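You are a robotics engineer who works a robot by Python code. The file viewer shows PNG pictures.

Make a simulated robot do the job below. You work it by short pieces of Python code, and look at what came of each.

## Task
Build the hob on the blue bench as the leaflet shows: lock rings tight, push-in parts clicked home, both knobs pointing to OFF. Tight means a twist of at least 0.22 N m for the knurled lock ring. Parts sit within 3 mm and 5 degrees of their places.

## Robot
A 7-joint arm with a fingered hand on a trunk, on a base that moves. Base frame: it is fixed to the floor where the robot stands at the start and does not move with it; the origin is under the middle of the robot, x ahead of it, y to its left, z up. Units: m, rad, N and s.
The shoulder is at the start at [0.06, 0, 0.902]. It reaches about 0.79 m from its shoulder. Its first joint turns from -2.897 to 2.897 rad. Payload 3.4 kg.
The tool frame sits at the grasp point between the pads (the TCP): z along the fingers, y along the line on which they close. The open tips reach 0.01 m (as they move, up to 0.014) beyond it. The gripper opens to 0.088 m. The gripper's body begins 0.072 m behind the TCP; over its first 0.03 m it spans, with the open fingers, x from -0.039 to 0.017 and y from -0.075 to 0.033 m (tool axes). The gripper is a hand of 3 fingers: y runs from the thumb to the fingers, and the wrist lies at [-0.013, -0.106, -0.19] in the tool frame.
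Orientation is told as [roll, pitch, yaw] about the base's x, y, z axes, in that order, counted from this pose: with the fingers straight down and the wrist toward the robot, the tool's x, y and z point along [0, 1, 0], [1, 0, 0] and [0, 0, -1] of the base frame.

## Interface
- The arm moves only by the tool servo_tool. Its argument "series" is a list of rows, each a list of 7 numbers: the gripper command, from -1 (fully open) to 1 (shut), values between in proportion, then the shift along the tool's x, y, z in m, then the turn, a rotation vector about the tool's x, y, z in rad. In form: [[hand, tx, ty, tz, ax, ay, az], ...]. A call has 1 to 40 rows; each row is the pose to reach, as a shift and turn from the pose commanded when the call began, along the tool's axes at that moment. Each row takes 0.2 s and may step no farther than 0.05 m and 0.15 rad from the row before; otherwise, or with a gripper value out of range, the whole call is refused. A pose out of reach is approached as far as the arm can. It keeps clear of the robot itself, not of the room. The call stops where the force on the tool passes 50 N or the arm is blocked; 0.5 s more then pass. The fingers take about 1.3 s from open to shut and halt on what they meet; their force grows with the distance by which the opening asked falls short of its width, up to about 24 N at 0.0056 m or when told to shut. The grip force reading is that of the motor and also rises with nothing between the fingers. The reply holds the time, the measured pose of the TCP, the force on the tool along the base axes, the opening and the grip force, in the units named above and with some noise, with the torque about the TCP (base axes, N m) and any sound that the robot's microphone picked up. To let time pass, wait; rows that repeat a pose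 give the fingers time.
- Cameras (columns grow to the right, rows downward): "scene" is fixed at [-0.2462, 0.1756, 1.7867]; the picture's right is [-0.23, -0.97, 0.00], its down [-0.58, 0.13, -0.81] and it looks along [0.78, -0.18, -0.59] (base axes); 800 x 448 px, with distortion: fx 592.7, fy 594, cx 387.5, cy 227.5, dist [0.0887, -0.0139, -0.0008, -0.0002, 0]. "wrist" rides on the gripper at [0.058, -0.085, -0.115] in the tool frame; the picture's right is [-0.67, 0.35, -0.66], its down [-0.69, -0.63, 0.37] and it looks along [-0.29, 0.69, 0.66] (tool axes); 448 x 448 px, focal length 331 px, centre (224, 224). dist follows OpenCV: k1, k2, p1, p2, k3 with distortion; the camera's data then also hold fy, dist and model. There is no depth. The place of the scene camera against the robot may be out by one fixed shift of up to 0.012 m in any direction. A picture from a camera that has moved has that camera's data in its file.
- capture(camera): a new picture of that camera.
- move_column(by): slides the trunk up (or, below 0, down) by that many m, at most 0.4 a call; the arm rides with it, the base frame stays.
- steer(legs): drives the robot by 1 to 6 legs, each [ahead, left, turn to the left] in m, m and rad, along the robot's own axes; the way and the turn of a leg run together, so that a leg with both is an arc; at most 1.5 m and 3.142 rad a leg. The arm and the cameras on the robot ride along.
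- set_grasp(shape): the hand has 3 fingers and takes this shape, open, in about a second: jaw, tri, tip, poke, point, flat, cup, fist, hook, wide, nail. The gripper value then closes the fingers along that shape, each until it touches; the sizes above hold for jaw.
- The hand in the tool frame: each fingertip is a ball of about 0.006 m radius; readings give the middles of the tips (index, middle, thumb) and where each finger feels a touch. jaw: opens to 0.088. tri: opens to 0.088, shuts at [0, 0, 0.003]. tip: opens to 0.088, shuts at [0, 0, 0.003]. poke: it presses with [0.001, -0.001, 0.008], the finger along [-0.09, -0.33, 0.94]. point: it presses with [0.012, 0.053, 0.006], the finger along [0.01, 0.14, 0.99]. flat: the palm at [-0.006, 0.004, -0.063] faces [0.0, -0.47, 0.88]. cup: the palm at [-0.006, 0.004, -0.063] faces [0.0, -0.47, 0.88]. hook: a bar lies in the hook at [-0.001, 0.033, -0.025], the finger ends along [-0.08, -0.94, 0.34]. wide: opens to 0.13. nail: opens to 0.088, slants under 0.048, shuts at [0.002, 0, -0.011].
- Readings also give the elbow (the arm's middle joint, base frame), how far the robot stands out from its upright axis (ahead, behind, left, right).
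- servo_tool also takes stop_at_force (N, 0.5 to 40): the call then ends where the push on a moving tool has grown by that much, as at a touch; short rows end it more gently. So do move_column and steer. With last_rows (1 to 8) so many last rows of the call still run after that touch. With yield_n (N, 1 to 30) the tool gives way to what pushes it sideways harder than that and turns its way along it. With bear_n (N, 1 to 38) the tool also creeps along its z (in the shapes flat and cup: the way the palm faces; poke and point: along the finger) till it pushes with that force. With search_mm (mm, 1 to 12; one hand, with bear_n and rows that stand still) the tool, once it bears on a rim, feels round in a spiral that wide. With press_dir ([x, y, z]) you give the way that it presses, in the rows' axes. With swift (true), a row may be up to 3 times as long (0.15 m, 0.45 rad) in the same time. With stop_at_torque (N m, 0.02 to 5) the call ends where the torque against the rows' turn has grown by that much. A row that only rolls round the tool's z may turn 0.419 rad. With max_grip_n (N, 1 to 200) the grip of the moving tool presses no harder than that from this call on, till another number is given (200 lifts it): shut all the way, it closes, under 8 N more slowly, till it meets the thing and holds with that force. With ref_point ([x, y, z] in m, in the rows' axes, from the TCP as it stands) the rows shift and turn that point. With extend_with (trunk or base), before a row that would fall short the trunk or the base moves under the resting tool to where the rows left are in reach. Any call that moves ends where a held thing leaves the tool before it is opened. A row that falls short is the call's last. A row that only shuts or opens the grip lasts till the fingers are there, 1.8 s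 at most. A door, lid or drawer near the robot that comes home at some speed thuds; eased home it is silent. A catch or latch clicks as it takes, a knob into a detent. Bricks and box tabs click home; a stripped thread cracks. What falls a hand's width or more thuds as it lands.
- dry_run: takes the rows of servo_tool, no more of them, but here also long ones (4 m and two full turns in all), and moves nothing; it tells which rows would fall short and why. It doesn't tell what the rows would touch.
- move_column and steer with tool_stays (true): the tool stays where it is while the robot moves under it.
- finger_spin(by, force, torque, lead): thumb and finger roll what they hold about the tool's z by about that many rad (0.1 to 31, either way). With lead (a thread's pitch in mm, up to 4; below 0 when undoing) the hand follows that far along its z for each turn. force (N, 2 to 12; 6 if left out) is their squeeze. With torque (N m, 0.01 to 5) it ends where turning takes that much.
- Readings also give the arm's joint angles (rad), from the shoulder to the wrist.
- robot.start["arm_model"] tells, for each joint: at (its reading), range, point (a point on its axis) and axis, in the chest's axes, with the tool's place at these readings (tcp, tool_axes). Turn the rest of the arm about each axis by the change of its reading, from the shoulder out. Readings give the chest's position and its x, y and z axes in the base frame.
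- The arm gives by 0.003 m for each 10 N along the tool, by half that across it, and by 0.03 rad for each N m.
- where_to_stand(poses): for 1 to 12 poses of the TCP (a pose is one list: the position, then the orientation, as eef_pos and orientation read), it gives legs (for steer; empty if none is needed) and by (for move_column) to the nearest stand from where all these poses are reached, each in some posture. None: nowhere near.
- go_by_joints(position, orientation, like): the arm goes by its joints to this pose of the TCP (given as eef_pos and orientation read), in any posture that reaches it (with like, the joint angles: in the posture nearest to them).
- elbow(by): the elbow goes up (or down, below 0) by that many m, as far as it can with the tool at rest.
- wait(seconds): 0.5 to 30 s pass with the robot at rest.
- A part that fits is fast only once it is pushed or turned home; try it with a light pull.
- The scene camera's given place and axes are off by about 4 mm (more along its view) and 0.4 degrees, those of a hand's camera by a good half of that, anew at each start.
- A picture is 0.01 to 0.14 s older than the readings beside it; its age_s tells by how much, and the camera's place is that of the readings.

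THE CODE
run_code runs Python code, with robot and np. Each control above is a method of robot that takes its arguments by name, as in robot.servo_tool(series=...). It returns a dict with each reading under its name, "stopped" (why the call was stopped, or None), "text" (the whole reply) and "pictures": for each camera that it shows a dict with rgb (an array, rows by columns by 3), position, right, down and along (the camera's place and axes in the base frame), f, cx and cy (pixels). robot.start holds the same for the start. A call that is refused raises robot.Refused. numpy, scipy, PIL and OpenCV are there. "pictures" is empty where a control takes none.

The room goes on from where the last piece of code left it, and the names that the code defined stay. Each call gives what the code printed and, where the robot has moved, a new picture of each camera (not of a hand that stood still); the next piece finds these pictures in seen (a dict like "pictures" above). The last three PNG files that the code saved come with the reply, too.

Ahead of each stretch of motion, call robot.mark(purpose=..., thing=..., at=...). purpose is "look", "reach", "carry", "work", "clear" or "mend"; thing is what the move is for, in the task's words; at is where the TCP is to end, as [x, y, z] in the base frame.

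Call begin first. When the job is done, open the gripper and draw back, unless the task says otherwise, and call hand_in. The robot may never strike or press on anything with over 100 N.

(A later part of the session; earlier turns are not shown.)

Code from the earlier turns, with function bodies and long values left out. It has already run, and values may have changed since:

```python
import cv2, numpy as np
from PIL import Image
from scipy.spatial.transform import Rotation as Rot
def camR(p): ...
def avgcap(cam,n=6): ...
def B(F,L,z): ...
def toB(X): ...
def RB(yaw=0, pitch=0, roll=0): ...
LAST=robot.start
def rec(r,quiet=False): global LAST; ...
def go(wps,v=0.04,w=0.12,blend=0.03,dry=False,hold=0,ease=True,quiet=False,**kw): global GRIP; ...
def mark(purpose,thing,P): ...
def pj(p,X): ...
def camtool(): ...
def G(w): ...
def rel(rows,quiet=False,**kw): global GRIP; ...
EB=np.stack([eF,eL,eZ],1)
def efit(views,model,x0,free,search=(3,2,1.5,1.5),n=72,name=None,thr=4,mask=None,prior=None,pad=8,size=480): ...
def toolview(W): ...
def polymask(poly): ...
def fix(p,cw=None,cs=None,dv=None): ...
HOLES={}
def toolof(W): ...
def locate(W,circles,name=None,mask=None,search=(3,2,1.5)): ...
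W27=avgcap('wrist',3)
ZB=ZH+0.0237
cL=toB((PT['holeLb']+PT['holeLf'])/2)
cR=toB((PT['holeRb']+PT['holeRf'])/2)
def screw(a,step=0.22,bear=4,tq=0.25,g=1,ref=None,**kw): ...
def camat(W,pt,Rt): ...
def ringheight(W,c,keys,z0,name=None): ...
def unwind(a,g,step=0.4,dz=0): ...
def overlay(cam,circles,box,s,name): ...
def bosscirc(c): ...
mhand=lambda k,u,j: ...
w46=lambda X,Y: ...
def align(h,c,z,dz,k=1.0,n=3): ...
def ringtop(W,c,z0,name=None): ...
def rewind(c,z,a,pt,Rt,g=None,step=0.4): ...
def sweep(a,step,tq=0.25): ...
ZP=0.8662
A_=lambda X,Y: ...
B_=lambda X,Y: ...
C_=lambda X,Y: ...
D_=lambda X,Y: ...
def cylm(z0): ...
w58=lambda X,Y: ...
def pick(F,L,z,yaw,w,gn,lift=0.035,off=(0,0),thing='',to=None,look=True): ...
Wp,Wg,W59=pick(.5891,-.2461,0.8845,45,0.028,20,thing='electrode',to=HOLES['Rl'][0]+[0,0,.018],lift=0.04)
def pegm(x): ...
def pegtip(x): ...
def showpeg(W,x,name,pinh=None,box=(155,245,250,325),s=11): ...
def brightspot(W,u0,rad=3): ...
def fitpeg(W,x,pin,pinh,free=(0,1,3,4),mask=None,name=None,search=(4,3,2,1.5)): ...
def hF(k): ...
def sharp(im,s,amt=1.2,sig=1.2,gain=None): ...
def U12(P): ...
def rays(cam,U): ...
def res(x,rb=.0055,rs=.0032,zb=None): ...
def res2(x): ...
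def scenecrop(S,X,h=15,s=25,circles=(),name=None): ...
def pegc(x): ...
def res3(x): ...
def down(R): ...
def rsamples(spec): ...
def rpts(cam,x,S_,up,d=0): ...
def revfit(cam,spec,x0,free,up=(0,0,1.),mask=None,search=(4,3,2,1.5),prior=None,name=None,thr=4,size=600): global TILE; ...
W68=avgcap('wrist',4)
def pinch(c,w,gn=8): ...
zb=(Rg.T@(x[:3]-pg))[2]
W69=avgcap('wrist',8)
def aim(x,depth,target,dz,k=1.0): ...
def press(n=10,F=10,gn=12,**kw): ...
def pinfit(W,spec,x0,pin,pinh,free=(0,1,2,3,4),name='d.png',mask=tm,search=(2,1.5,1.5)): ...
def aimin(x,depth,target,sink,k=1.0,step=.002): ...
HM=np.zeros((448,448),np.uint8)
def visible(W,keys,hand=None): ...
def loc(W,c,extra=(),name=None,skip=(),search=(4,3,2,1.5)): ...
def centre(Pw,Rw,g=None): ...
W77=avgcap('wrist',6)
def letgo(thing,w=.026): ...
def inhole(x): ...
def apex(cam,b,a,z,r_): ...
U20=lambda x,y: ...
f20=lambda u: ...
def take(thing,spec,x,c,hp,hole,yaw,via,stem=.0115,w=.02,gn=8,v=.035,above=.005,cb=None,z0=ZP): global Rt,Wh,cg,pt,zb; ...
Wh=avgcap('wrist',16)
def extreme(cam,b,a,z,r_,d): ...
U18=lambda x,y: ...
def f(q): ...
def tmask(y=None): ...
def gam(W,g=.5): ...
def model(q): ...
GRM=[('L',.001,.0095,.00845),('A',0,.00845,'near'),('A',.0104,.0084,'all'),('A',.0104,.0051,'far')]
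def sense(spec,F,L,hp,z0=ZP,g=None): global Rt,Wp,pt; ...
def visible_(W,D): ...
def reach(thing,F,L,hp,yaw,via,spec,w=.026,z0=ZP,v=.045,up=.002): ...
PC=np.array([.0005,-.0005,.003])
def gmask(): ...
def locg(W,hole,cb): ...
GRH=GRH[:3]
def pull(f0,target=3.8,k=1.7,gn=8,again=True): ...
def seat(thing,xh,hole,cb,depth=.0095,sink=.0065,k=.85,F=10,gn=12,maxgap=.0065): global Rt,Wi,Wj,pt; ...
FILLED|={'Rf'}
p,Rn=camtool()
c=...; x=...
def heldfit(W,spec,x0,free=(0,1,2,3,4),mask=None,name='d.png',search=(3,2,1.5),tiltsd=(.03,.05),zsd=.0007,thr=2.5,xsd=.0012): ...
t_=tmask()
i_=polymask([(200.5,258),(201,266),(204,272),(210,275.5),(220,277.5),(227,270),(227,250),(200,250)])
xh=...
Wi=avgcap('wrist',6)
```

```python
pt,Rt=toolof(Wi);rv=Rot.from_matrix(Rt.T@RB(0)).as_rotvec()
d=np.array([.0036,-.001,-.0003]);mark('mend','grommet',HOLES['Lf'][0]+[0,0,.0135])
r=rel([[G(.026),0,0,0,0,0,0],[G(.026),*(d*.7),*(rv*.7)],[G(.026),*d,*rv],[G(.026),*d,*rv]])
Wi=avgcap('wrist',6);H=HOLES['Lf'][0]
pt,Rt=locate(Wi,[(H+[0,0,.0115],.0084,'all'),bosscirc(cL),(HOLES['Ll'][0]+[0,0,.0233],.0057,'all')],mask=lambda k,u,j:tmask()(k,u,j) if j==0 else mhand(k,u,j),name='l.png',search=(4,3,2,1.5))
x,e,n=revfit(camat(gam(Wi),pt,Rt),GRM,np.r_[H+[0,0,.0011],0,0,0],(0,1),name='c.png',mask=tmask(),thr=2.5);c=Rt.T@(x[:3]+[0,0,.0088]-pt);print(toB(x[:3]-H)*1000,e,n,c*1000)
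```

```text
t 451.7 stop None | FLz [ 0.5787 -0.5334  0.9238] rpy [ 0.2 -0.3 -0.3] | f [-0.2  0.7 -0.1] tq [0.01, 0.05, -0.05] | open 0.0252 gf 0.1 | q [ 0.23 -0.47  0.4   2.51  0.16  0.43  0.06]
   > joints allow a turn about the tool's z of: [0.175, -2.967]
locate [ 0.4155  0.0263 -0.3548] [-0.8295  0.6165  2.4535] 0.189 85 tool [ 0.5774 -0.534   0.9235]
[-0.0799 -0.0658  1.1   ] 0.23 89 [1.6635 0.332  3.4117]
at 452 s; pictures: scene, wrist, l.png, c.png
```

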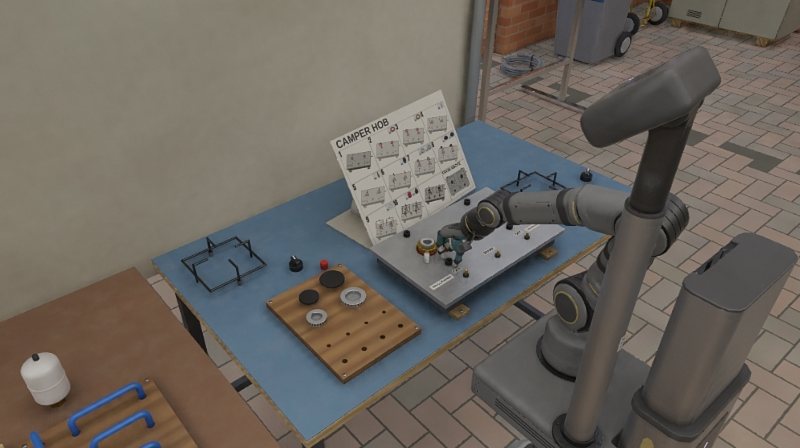

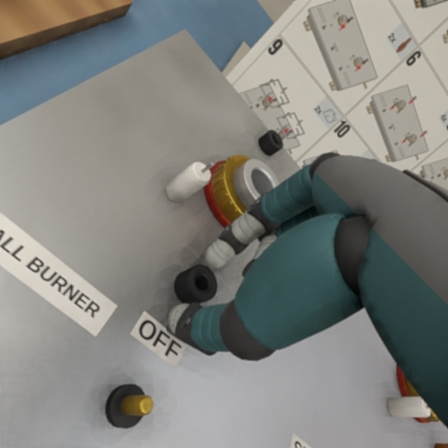

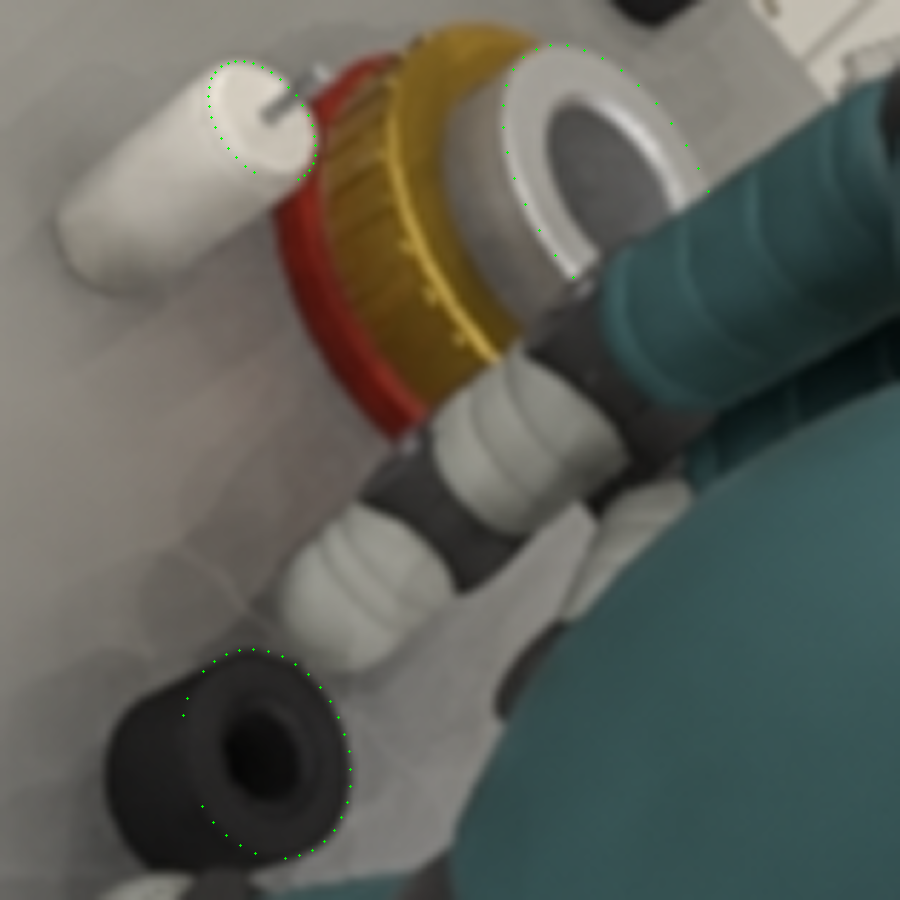

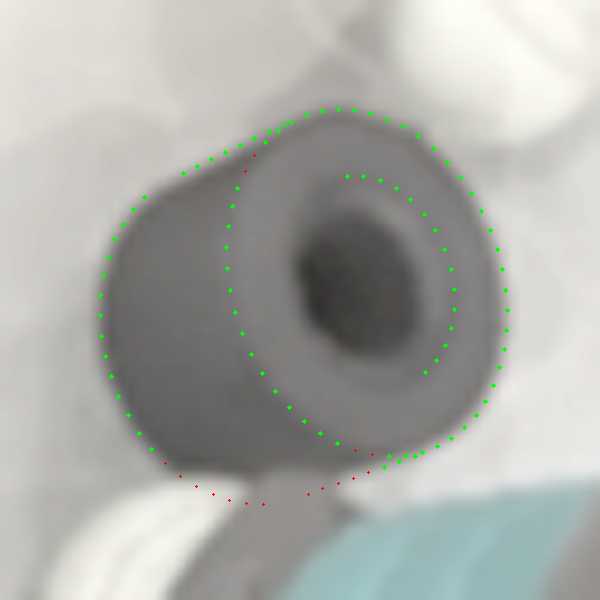

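```python
W83=Wi;pose83=(pt.copy(),Rt.copy())
mark('work','grommet',H+[0,0,.011])
d=c-PC;d[2]=0.0002
r=pinch(d,.023,12)
r=press(6,F=11,gn=12)
if 'snap' in str(r.get('heard')) and np.hypot(*r['force'][:2])<3.5: r=pull(r['force'][2],gn=12,k=1.5,again=False)
```

```text
t 453.3 stop None | FLz [ 0.5801 -0.5329  0.9237] rpy [ 0.3 -0.3 -0.3] | f [ 0.5 -0.1  0.7] tq [0.0, -0.02, -0.01] | open 0.0133 gf 12.2 | q [ 0.24 -0.46  0.4   2.51  0.16  0.43  0.06]
   > mean force: [0.05, 0.07, 0.12]
   > touch: [[0.001, 0.0074, 0.0024], -, [0.0014, -0.009, 0.0013]]
   > joints allow a turn about the tool's z of: [0.175, -3.142]
[[0.0019, 0.0097, 0.0028], [-0.007, -0.0024, -0.0447], [-0.0006, -0.0137, 0.0027]]
t 454.7 stop None | FLz [ 0.5792 -0.5338  0.9202] rpy [ 0.3 -0.5 -0.2] | f [-2.3 -0.8 10.4] tq [0.0, 0.1, 0.0] | open 0.0134 gf 12.1 | q [ 0.24 -0.45  0.41  2.51  0.16  0.41  0.07]
   > mean force: [-1.34, -1.28, 8.01]
   > touch: [[-0.0002, 0.007, 0.0031], -, [0.001, -0.0106, 0.0041]]
   > joints allow a turn about the tool's z of: [0.175, -2.967]
   > heard: snap
t 455.8 stop None | FLz [ 0.5788 -0.5336  0.9226] rpy [ 0.3 -0.2 -0.3] | f [ 1.1 -1.4 -5.4] tq [0.01, 0.03, 0.03] | open 0.0127 gf 11.7 | q [ 0.23 -0.47  0.4   2.51  0.16  0.43  0.07]
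   > mean force: [1.67, -0.65, -5.53]
   > touch: [[0.0001, 0.0067, 0.0027], -, [0.0006, -0.0083, 0.0012]]
   > joints allow a turn about the tool's z of: [0.175, -3.142]
at 456 s; pictures: scene, wrist
```

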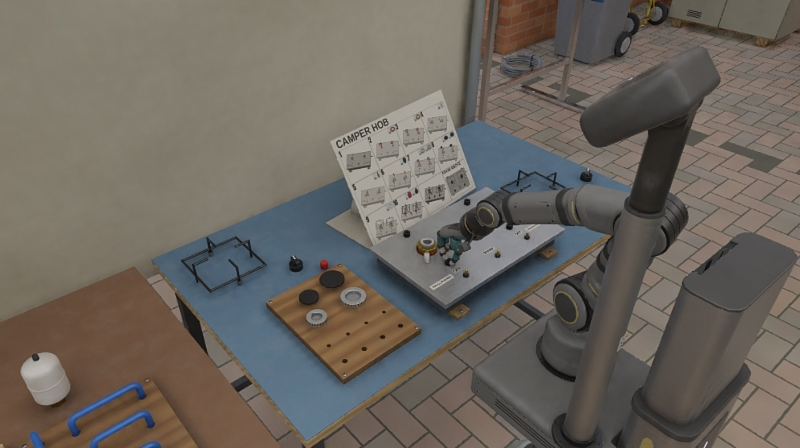

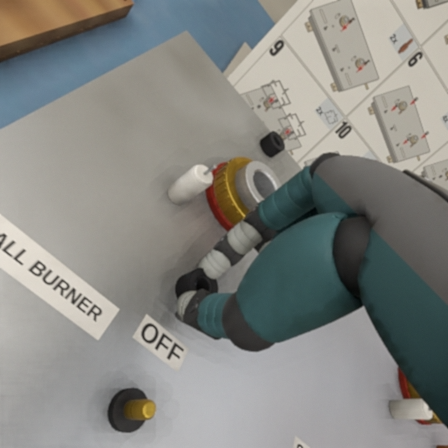

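```python
FILLED|={'Lf'}
tl=[]
for W,c_ in((W59,(.6644,-.3181,.873)),(W69,(.6644,-.3181,.873)),(W69,(.745,-.318,.873)),(W69,(.7296,-.2433,.873))):
    u=pj(fix(W),B(*c_))[0];h=60 if W is W59 else 45
    im=cv2.copyMakeBorder(W['rgb'],100,100,100,100,0)[int(u[1])+100-h:int(u[1])+100+h,int(u[0])+100-h:int(u[0])+100+h]
    tl.append(cv2.resize((255*(im/255.)**.7).astype(np.uint8),(600,600),interpolation=cv2.INTER_CUBIC))
Image.fromarray(np.vstack([np.hstack(tl[:2]),np.hstack(tl[2:])])).save('c.png')
# which stored pictures see the small crown best
for k,W in list(globals().items()):
    if k[0]=='W' and isinstance(W,dict) and 'rgb' in W and 'dist' not in W:
        out=[]
        for nm,c_ in(('crS',(.6646,-.2191,.875)),('crL',(.6644,-.3181,.875)),('cpS',(.7296,-.2433,.875)),('cpL',(.745,-.318,.875)),('btn',(.818,-.3456,.86)),('kn1',(.857,-.29,.87)),('ps1',(.968,-.16,.87))):
            X=B(*c_);Xc=(X-W['position'])@camR(W).T
            if Xc[2]>0:
                u=pj(fix(W),X)[0]
                if 20<u[0]<428 and 20<u[1]<428 and not HM[int(u[1]),int(u[0])]: out.append('%s %.2f'%(nm,np.linalg.norm(Xc)))
        if out: print(k,out)
```

```text
W0 ['crS 0.44', 'crL 0.48', 'cpS 0.49', 'cpL 0.53', 'btn 0.61', 'kn1 0.61']
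WA ['crS 0.44', 'crL 0.48', 'cpS 0.49', 'cpL 0.53', 'btn 0.61', 'kn1 0.61']
W1 ['cpL 0.44', 'btn 0.49', 'kn1 0.52', 'ps1 0.63']
W3 ['btn 0.28', 'kn1 0.30']
W4 ['btn 0.25']
W ['crL 0.31', 'cpS 0.39', 'cpL 0.36', 'btn 0.40', 'kn1 0.45', 'ps1 0.61']
W27 ['crL 0.25', 'cpS 0.27', 'cpL 0.28', 'btn 0.34', 'kn1 0.36']
W28 ['btn 0.32', 'ps1 0.28']
W29 ['btn 0.31', 'ps1 0.27']
W30 ['btn 0.33', 'ps1 0.29']
W31 ['btn 0.40', 'kn1 0.45']
W32 ['btn 0.39', 'kn1 0.45']
W33 ['btn 0.39', 'kn1 0.44']
W34 ['btn 0.39', 'kn1 0.44']
W37 ['btn 0.38', 'kn1 0.44']
W38 ['crS 0.43', 'crL 0.35', 'cpS 0.43']
W39 ['cpL 0.35', 'btn 0.38', 'kn1 0.44', 'ps1 0.60']
W40 ['cpL 0.35', 'btn 0.38', 'kn1 0.44', 'ps1 0.60']
W41 ['crL 0.32', 'cpS 0.41', 'cpL 0.36', 'btn 0.39', 'kn1 0.45', 'ps1 0.61']
W42 ['crL 0.33', 'cpS 0.41', 'cpL 0.36', 'btn 0.39', 'kn1 0.45', 'ps1 0.61']
W43 ['crL 0.33', 'cpS 0.41', 'cpL 0.36', 'btn 0.39', 'kn1 0.45', 'ps1 0.61']
W44 ['crL 0.31', 'cpL 0.35', 'btn 0.39', 'kn1 0.44', 'ps1 0.60']
W49 ['crS 0.66', 'crL 0.56', 'cpS 0.64']
W50 ['crS 0.65', 'crL 0.56', 'cpS 0.64']
W51 ['crS 0.65', 'crL 0.56', 'cpS 0.64']
W53 ['crS 0.65', 'crL 0.55', 'cpS 0.63']
W54 ['crS 0.65', 'crL 0.56', 'cpS 0.64']
W58 ['crL 0.24', 'cpL 0.30', 'btn 0.38']
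Wg ['cpS 0.27']
W59 ['crL 0.25', 'cpL 0.31', 'btn 0.39']
W62 ['cpL 0.54', 'btn 0.56', 'kn1 0.62', 'ps1 0.79']
W63 ['cpL 0.53', 'btn 0.56', 'kn1 0.62', 'ps1 0.79']
W64 ['cpL 0.53', 'btn 0.56', 'kn1 0.62', 'ps1 0.79']
W65 ['cpL 0.53', 'btn 0.56', 'kn1 0.62', 'ps1 0.79']
W66 ['btn 0.54']
W68 ['cpS 0.27']
W69 ['crL 0.31', 'cpS 0.39', 'cpL 0.36', 'btn 0.40', 'kn1 0.45', 'ps1 0.61']
W70 ['crL 0.31', 'cpS 0.39', 'cpL 0.35', 'btn 0.40', 'kn1 0.45', 'ps1 0.61']
W71 ['crL 0.31', 'cpS 0.39', 'cpL 0.35', 'btn 0.40', 'kn1 0.45', 'ps1 0.61']
W72 ['crL 0.31', 'cpS 0.39', 'cpL 0.35', 'btn 0.40', 'kn1 0.45', 'ps1 0.61']
W73 ['crL 0.30', 'cpS 0.39', 'cpL 0.35', 'btn 0.40', 'kn1 0.45', 'ps1 0.61']
W74 ['crL 0.30', 'cpS 0.39', 'cpL 0.35', 'btn 0.40', 'kn1 0.45', 'ps1 0.61']
W75 ['crL 0.30', 'cpS 0.39', 'cpL 0.35', 'btn 0.40', 'kn1 0.45', 'ps1 0.61']
W76 ['crL 0.30', 'cpS 0.39', 'cpL 0.35', 'btn 0.39', 'kn1 0.45', 'ps1 0.60']
W77 ['crL 0.30', 'cpS 0.39', 'cpL 0.35', 'btn 0.40', 'kn1 0.45', 'ps1 0.60']
W78 ['crL 0.30', 'cpS 0.39', 'cpL 0.35', 'btn 0.39', 'kn1 0.45', 'ps1 0.60']
W79 ['crL 0.30', 'cpS 0.39', 'cpL 0.35', 'btn 0.39', 'kn1 0.45', 'ps1 0.60']
at 456 s; pictures: c.png
```

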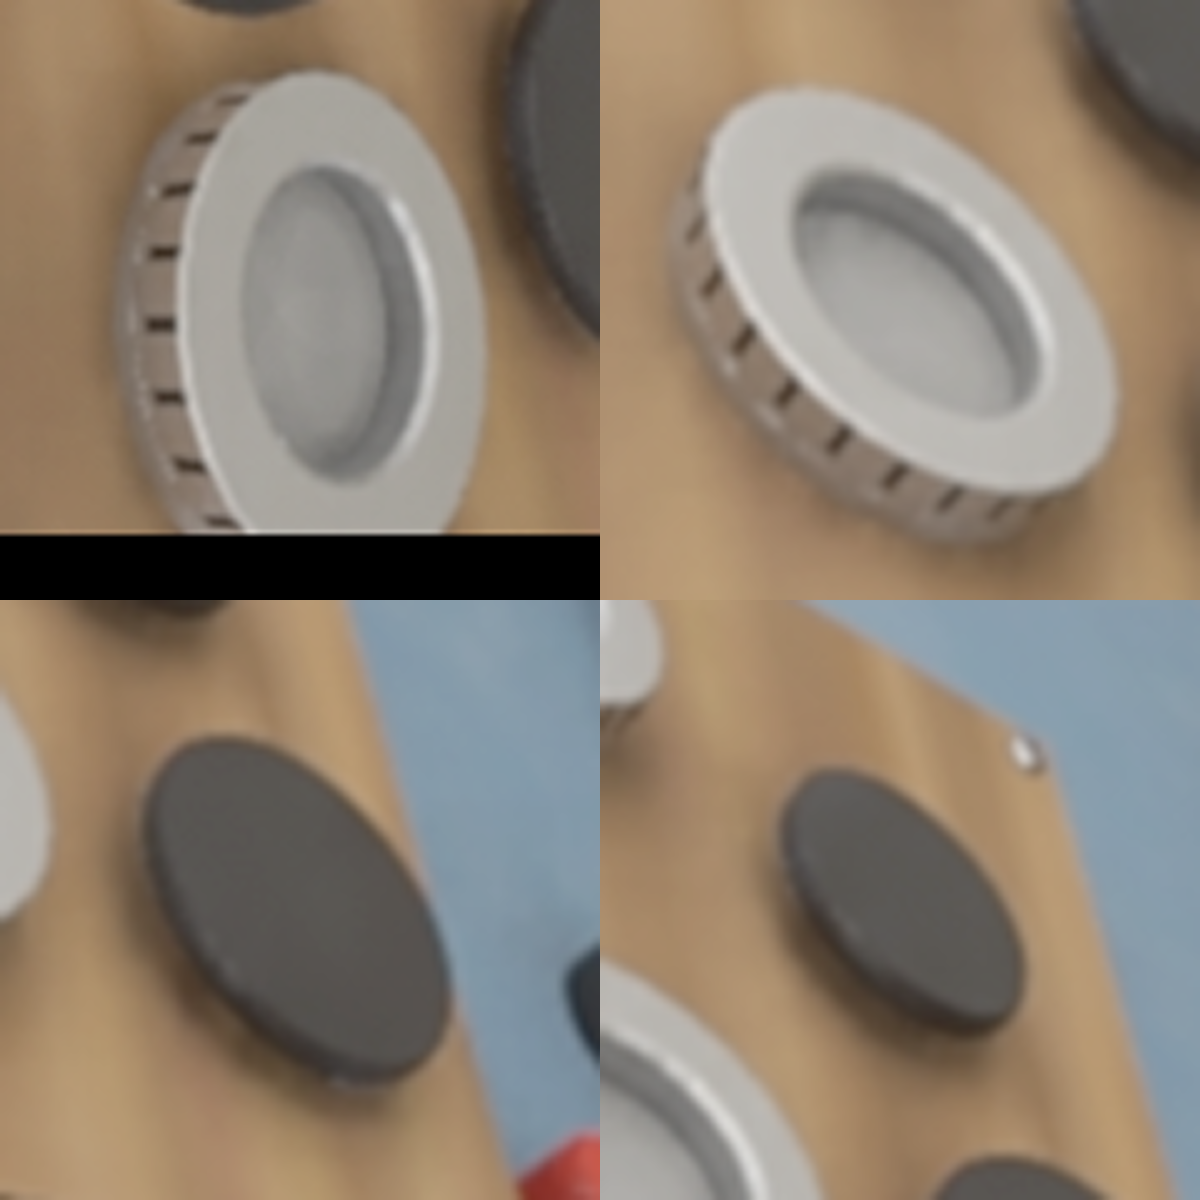

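```python
def crm(q): return [(B(q[0],q[1],q[2]),q[3],'all'),(B(q[0],q[1],q[2]),q[4],'near'),(B(q[0],q[1],ZP),q[5],'near')]
qL,e,n=efit([W59,W69,W77],crm,[.6644,-.3181,.8785,.028,.0165,.028],range(6),search=(4,3,2,1.5),name='c.png',mask=mhand,size=400);print('crown L',qL,e,n)
qS,e,n=efit([W69,W77,W27],crm,[.6646,-.2191,.8785,.0225,.0135,.0225],range(6),search=(4,3,2,1.5),mask=mhand,size=400);print('crown S',qS,e,n)
def cpm(q): return [(B(q[0],q[1],q[2]),q[3],'far'),(B(q[0],q[1],q[2]-q[4]),q[3],'near')]
qcL,e,n=efit([W59,W69,W27],cpm,[.745,-.318,.877,.027,.004],range(5),search=(6,4,3,2,1.5),name='d.png',mask=mhand,size=400);print('cap L',qcL,e,n)
qcS,e,n=efit([W68,W69,W27],cpm,[.7296,-.2433,.876,.022,.004],range(5),search=(4,3,2,1.5),name='l.png',mask=mhand,size=400);print('cap S',qcS,e,n)
```

```text
crown L [ 0.6644 -0.319   0.8791  0.0291  0.0183  0.0277] 0.38 267
crown S [ 0.6677 -0.2091  0.8714  0.024   0.0133  0.0309] 0.115 75
cap L [ 0.7449 -0.3194  0.8767  0.0292  0.0042] 0.211 158
cap S [ 0.73   -0.244   0.8752  0.0233  0.0013] 0.292 123
at 456 s; pictures: c.png, d.png, l.png
```

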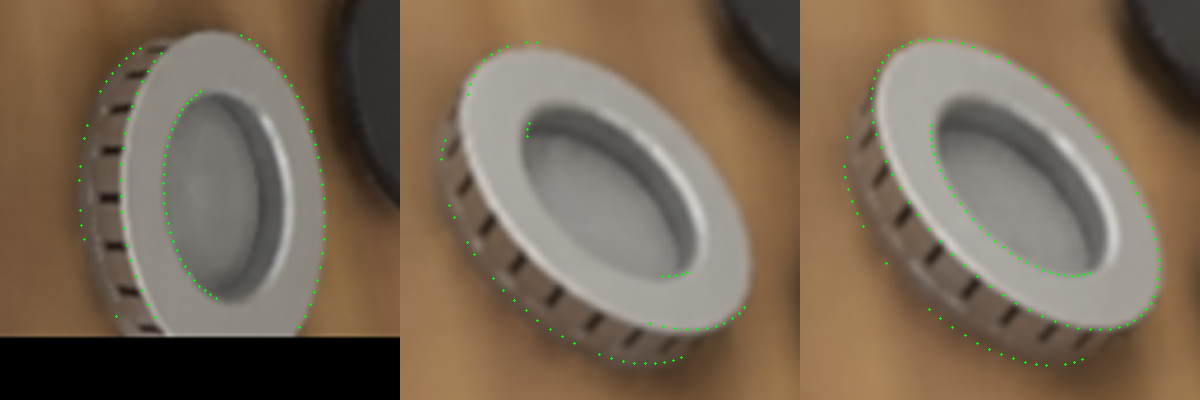

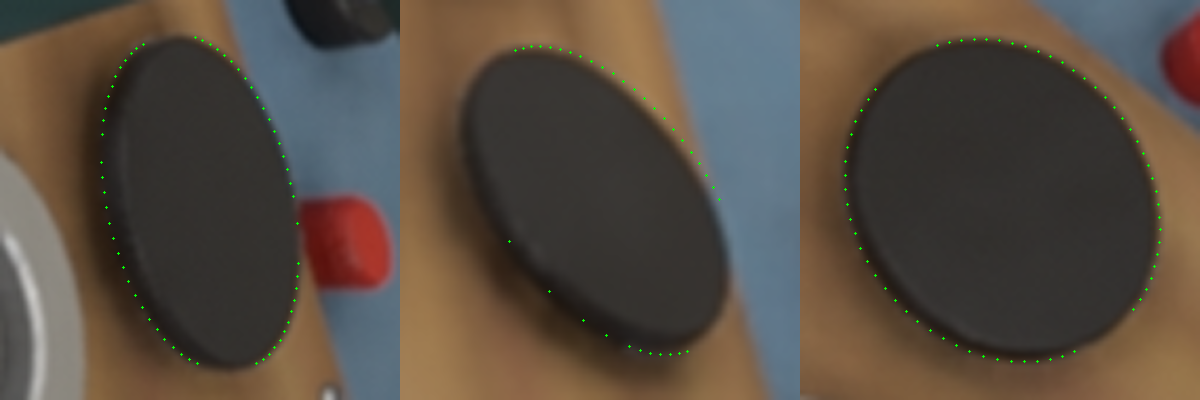

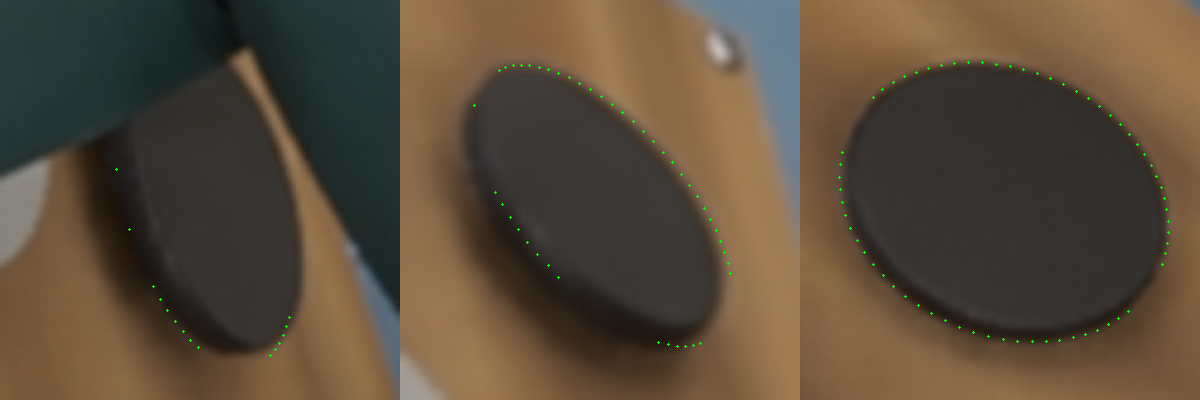

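```python
letgo('grommet',.028);p,Rn=camtool();R=RB(45)
Pc=B(.6646,-.2191,ZP+.0115);mark('reach','small crown',Pc)
r=go([(p+[0,0,.06],RB(0)),(B(.60,-.44,.99),RB(15),G(.05)),(B(.655,-.25,.97),R,G(.08)),(Pc+[0,0,.07],R,-1)],v=.045,blend=.02)
r=rec(robot.set_grasp(shape='tri'));GRIP=-1;print(r['fingertips'])
W84=avgcap('wrist',6)
Image.fromarray(cv2.resize(W84['rgb'],None,fx=2,fy=2,interpolation=cv2.INTER_CUBIC)).save('w.png')
```

```text
t 460.7 stop None | FLz [ 0.6635 -0.2197  0.9474] rpy [-0.1  0.1 45.2] | f [-1.5 -1.6 -0.3] tq [-0.02, -0.02, 0.01] | open 0.0797 gf 0.0 | q [-0.24  0.49  0.65  1.48 -0.44  0.63  0.21]
   > joints allow a turn about the tool's z of: [1.571, -1.222]
t 461.6 stop None | FLz [ 0.6637 -0.2197  0.9474] rpy [-0.1  0.1 45.1] | f [-0.1  0.4  0.1] tq [0.03, -0.04, 0.02] | open 0.0804 gf 0.1 | q [-0.24  0.49  0.65  1.48 -0.44  0.63  0.21]
[[0.0068, 0.0459, 0.0029], [-0.0067, 0.0447, 0.0031], [0.0002, -0.05, 0.0012]]
at 462 s; pictures: scene, wrist, w.png
```

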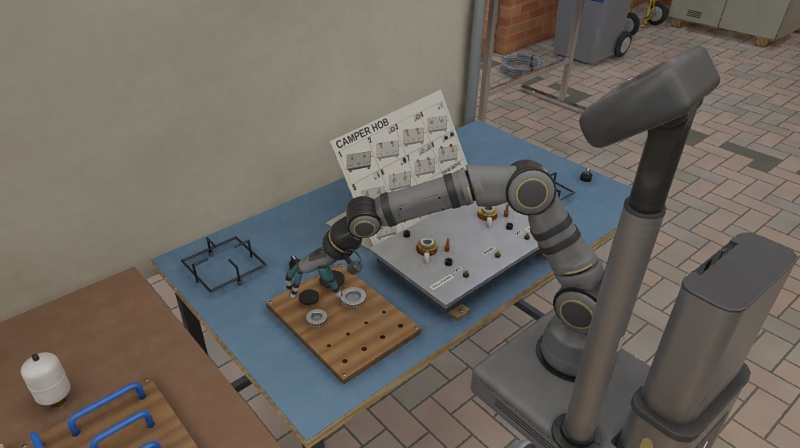

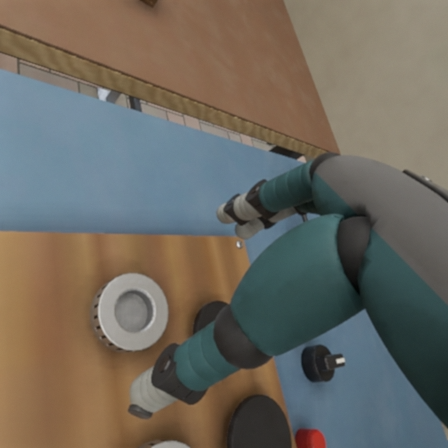

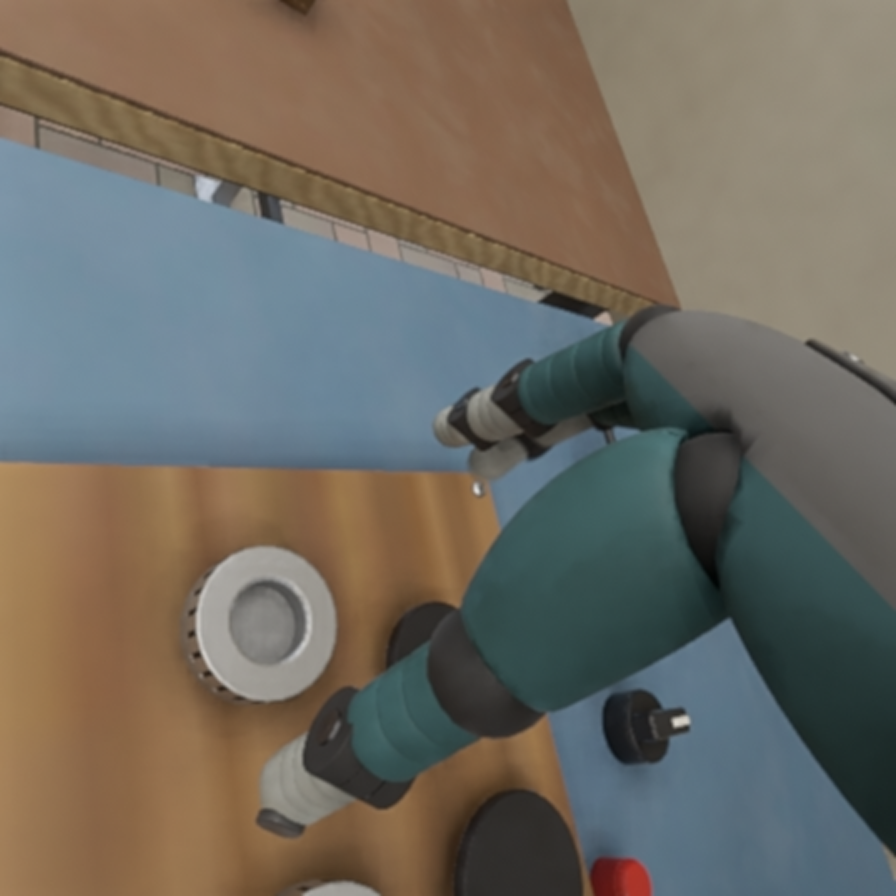

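```python
def crm(q): return [(B(q[0],q[1],q[2]),q[3],'all'),(B(q[0],q[1],q[2]),q[4],'all'),(B(q[0],q[1],ZP),q[5],'near')]
qS,e,n=efit([W84],crm,[.6646,-.2191,.8787,.0235,.0135,.0235],(0,1,3,4,5),search=(5,3,2,1.5),name='c.png',size=700);print('crown S',qS,e,n)
```

```text
crown S [ 0.6642 -0.218   0.8787  0.0224  0.0118  0.0218] 0.129 133
at 462 s; pictures: c.png
```

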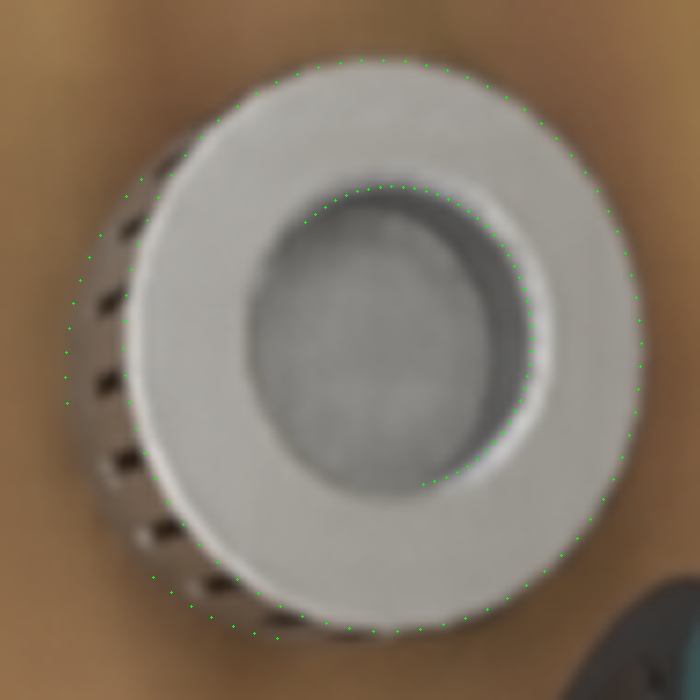

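```python
PT=np.array([0,-.001,.003]);R=RB(45)
P=B(qS[0],qS[1],ZP+.009)-R@PT
r=go([(P+[0,0,.03],R,G(.064)),(P+[0,0,.001],R,G(.06))],v=.02,blend=.004,hold=1)
W85=avgcap('wrist',6);pt,Rt=toolof(W85)
Image.fromarray(sharp(W85['rgb'][210:370,120:290],6,amt=.3)).save('w.png')
q,e,n=efit([W85],lambda q:crm(q)[:1],qS,(0,1),search=(6,3,2,1.5),name='c.png',size=600,mask=tmask());c=Rt.T@(B(q[0],q[1],ZP+.009)-pt);print(q,e,n,c*1000,r['fingertips'])
```

```text
t 463.3 stop None | FLz [ 0.665  -0.217   0.8798] rpy [-0.1  0.1 45.1] | f [-0.6  0.3  0.3] tq [-0.02, -0.02, 0.0] | open 0.0584 gf 0.0 | q [-0.32  0.57  0.54  1.58 -0.52  0.46  0.3 ]
   > joints allow a turn about the tool's z of: [1.745, -1.396]
[ 0.6642 -0.2186  0.8787  0.0224  0.0118  0.0218] 0.216 46 [-0.7188 -1.3194  3.9951] [[0.0066, 0.0352, 0.0034], [-0.0075, 0.0363, 0.0031], [0.0004, -0.0356, 0.0031]]
at 463 s; pictures: scene, wrist, w.png, c.png
```

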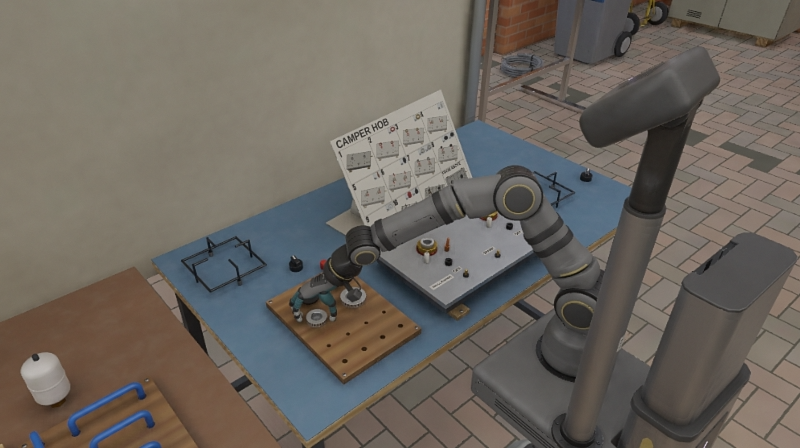

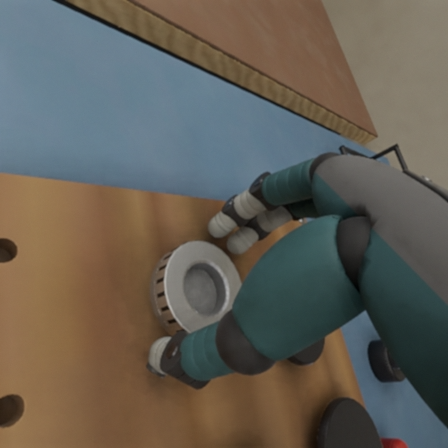

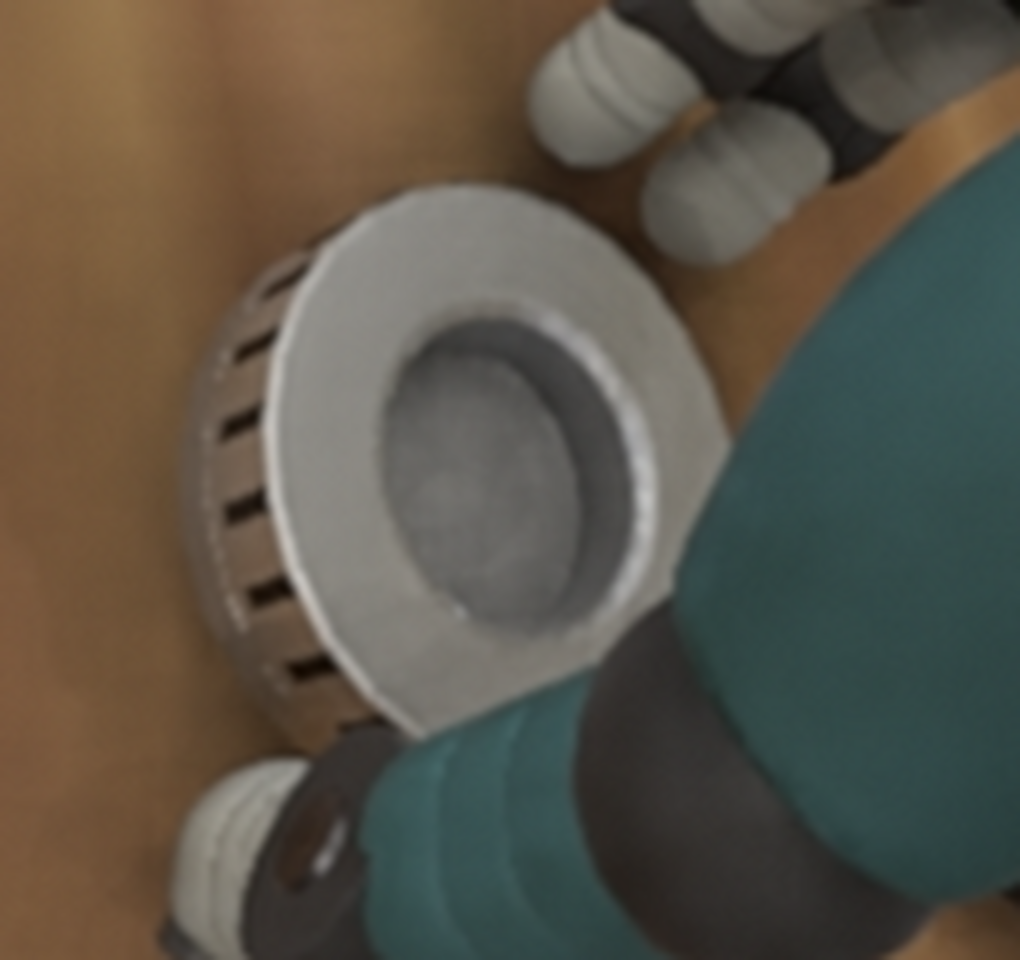

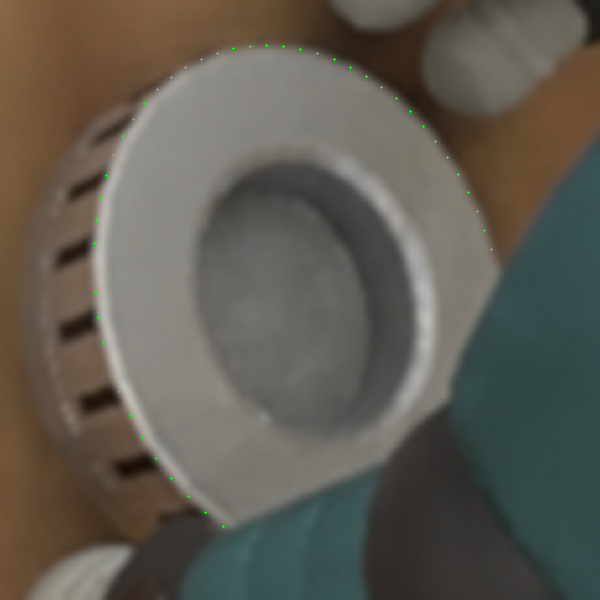

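```python
PT=np.array([-.0003,.0002,.003])
r=pinch(c-PT,.052,9)
R=RB(0);P=B(cL[0],cL[1],ZB+.018+.012)-R@[PT[0],PT[1],0];mark('carry','small crown',P)
r=rel([[1,0,0,-d,0,0,0] for d in (.002,.008,.02)],quiet=True);print('lift',r['force'],r['opening'],r['stopped'])
p,Rn=camtool()
r=go([(p+[0,0,.04],Rn),(B(.66,-.33,.99),RB(30)),(B(.652,-.50,.995),RB(3)),(P+[0,0,.015],R),(P,R)],v=.04,blend=.02,hold=1);print(r['fingertips'])
W86=avgcap('wrist',8);S=avgcap('scene',16)
Image.fromarray(sharp(W86['rgb'][150:448,40:300],3.4,amt=.3)).save('w.png')
scenecrop(S,B(cL[0],cL[1],ZB+.015),h=22,s=17,name='s.png',circles=[(B(cL[0],cL[1],ZB),.016,EB),(B(cL[0],cL[1],ZB+.018),.0224,EB)])
```

```text
t 465.2 stop None | FLz [ 0.6643 -0.2185  0.8781] rpy [-0.1  0.1 45.1] | f [-0.8 -0.   0.3] tq [0.0, 0.01, 0.02] | open 0.0379 gf 8.3 | q [-0.32  0.57  0.54  1.58 -0.53  0.45  0.3 ]
   > mean force: [-0.36, 0.16, -0.51]
   > touch: [[0.0049, 0.0214, 0.0031], [-0.0078, 0.0212, 0.0029], [-0.0007, -0.0216, 0.0025]]
   > joints allow a turn about the tool's z of: [1.745, -1.396]
[[0.0066, 0.0236, 0.0033], [-0.0065, 0.025, 0.0029], [0.0012, -0.0253, 0.0019]]
lift [-0.4, -0.3, -1.3] 0.0379 None
t 469.7 stop None | FLz [ 0.6514 -0.5309  0.963 ] rpy [ 0.2  0.1 -0. ] | f [-0.2  0.2 -0.3] tq [-0.05, 0.0, 0.0] | open 0.0376 gf 8.4 | q [ 0.29 -0.2   0.43  2.16 -0.01  0.53  0.17]
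   > touch: [[0.0055, 0.0198, 0.0032], [-0.0064, 0.0205, 0.0031], [-0.0001, -0.0217, 0.0018]]
   > joints allow a turn about the tool's z of: [2.443, -2.967]
[[0.0066, 0.0236, 0.0033], [-0.0065, 0.025, 0.0029], [-0.0002, -0.0261, 0.0017]]
at 470 s; pictures: scene, wrist, w.png, s.png
```

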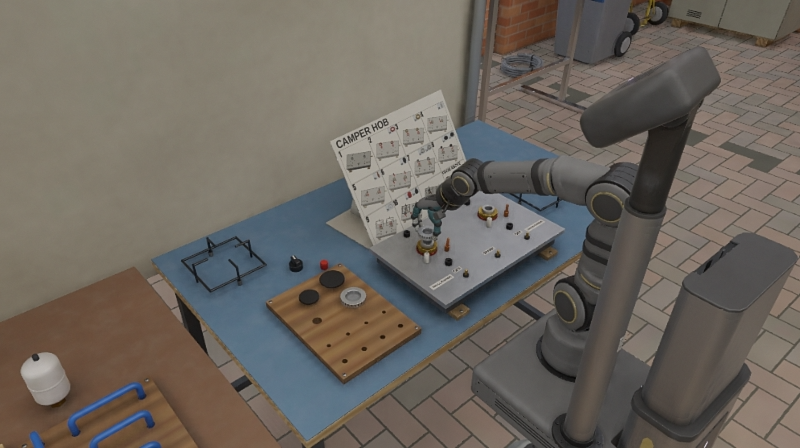

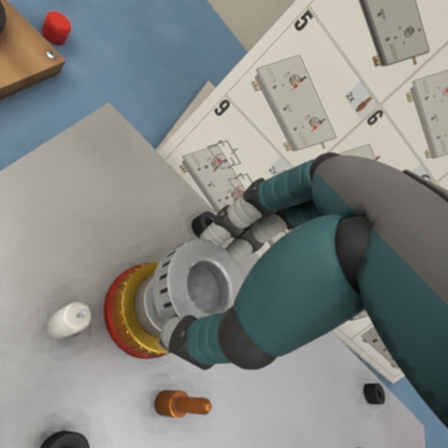

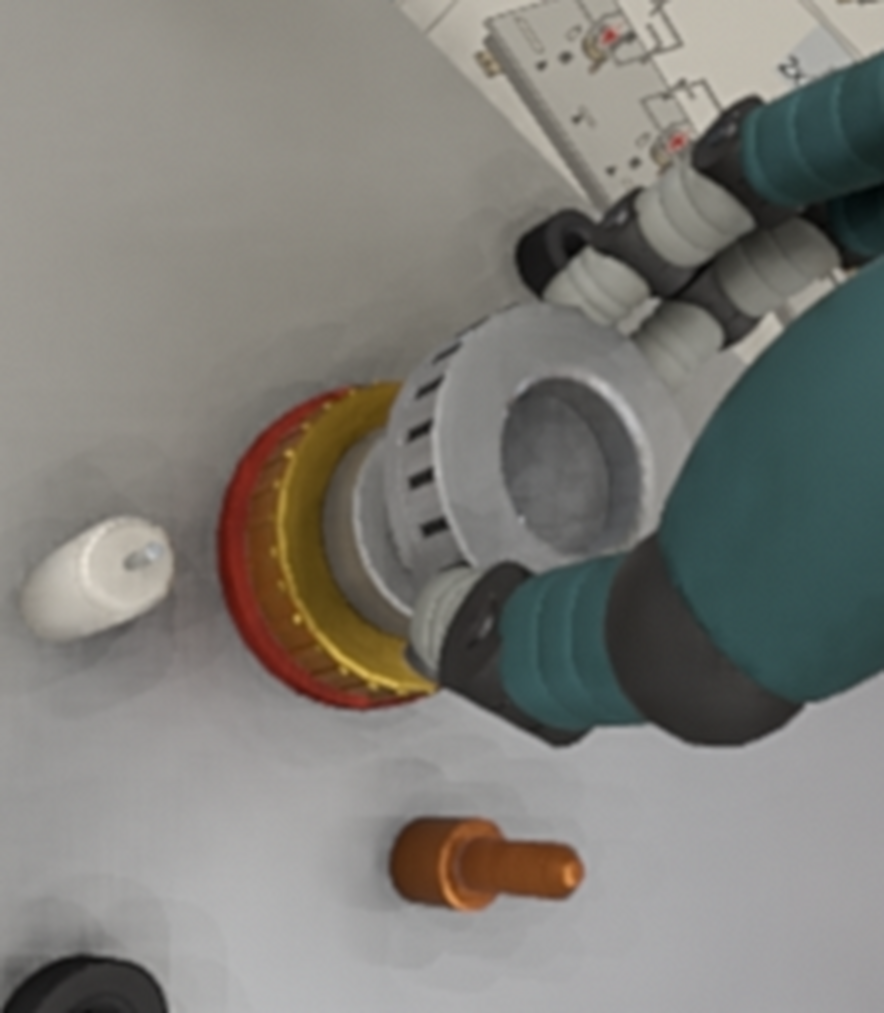

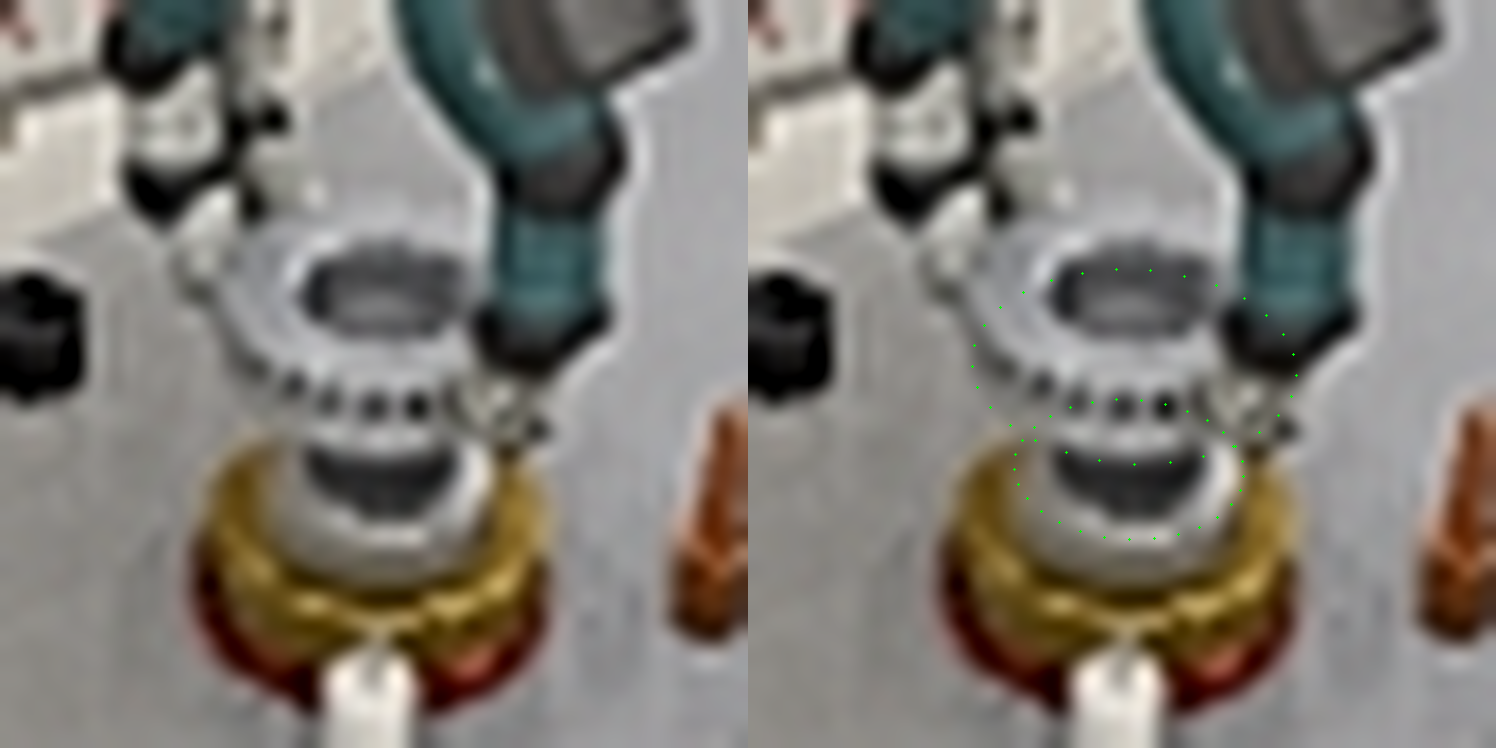

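```python
def hobfeat(s):
    c=cL if s=='L' else cR;z=np.array([0,0,1.])
    f=[(HOLES[s+'l'][0]+z*.0233,.0057,'far'),(HOLES[s+'l'][0],.0059,'near'),(HOLES[s+'r'][0],.0058,'near'),(HOLES[s+'f'][0]+z*.0104,.0084,'far'),(HOLES[s+'f'][0],.00845,'near'),(HOLES[s+'b'][0]+z*.0104,.0084,'far'),(HOLES[s+'b'][0],.00845,'near')]
    return f
handp=polymask([(158,318),(170,312),(186,311),(196,315),(222,309),(232,303),(240,275),(250,255),(300,215),(448,190),(448,420),(360,310),(270,372),(200,372),(160,355)])
crownp=lambda k,u,j: handp(k,u,j) or (u[0]>150 and u[1]<320 and u[1]>205 and (u[0]>195 or u[1]>235))
pt,Rt=locate(W86,hobfeat('L')+[bosscirc(cL)+('near',)],mask=crownp,name='l.png',search=(4,3,2,1.5))
# crown profile from the picture before the grip
p5,R5=toolof(W85)
def prof(y): return [(B(q[0],q[1],.8787-y[0]),y[1],'far'),(B(q[0],q[1],.8787-y[2]),y[1],'far'),(B(q[0],q[1],.8787),y[3],'near')]
y,e,n=efit([W85],prof,[.001,.012,.007,.013],range(4),search=(2,1.5,1.2),name='c.png',mask=tmask(-.0356),thr=3);print(y,e,n)
CRS=[('A',.0125,.0224,'all'),('A',.0125-y[0],y[1],'far'),('A',.0125-y[2],y[1],'far'),('A',.0125,y[3],'near')]
xh=heldfit(W86,CRS,[-.0003,-.0003,.011,0,0,0],mask=handp,zsd=.0015,tiltsd=(.05,.05),search=(3,2,1.5,1.2),thr=3)
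rows=aimin(xh,.008,B(cL[0],cL[1],ZB),.007)
```

```text
locate [ 0.6736  3.5238 -1.9837] [-20.3222  -8.1837  -2.9116] 0.228 68 tool [ 0.6511 -0.5318  0.9634]
[0.0009 0.012  0.0077 0.013 ] 0.17 77
held [-0.61 -1.2  10.84] tilt [0.5 1.5] 0.25 83 mid [ 3.2  -0.85  2.5 ]
point off [ 0.11  0.59 10.63] lean [-3.  -0.5 -0. ]
at 470 s; pictures: l.png, c.png, d.png
```

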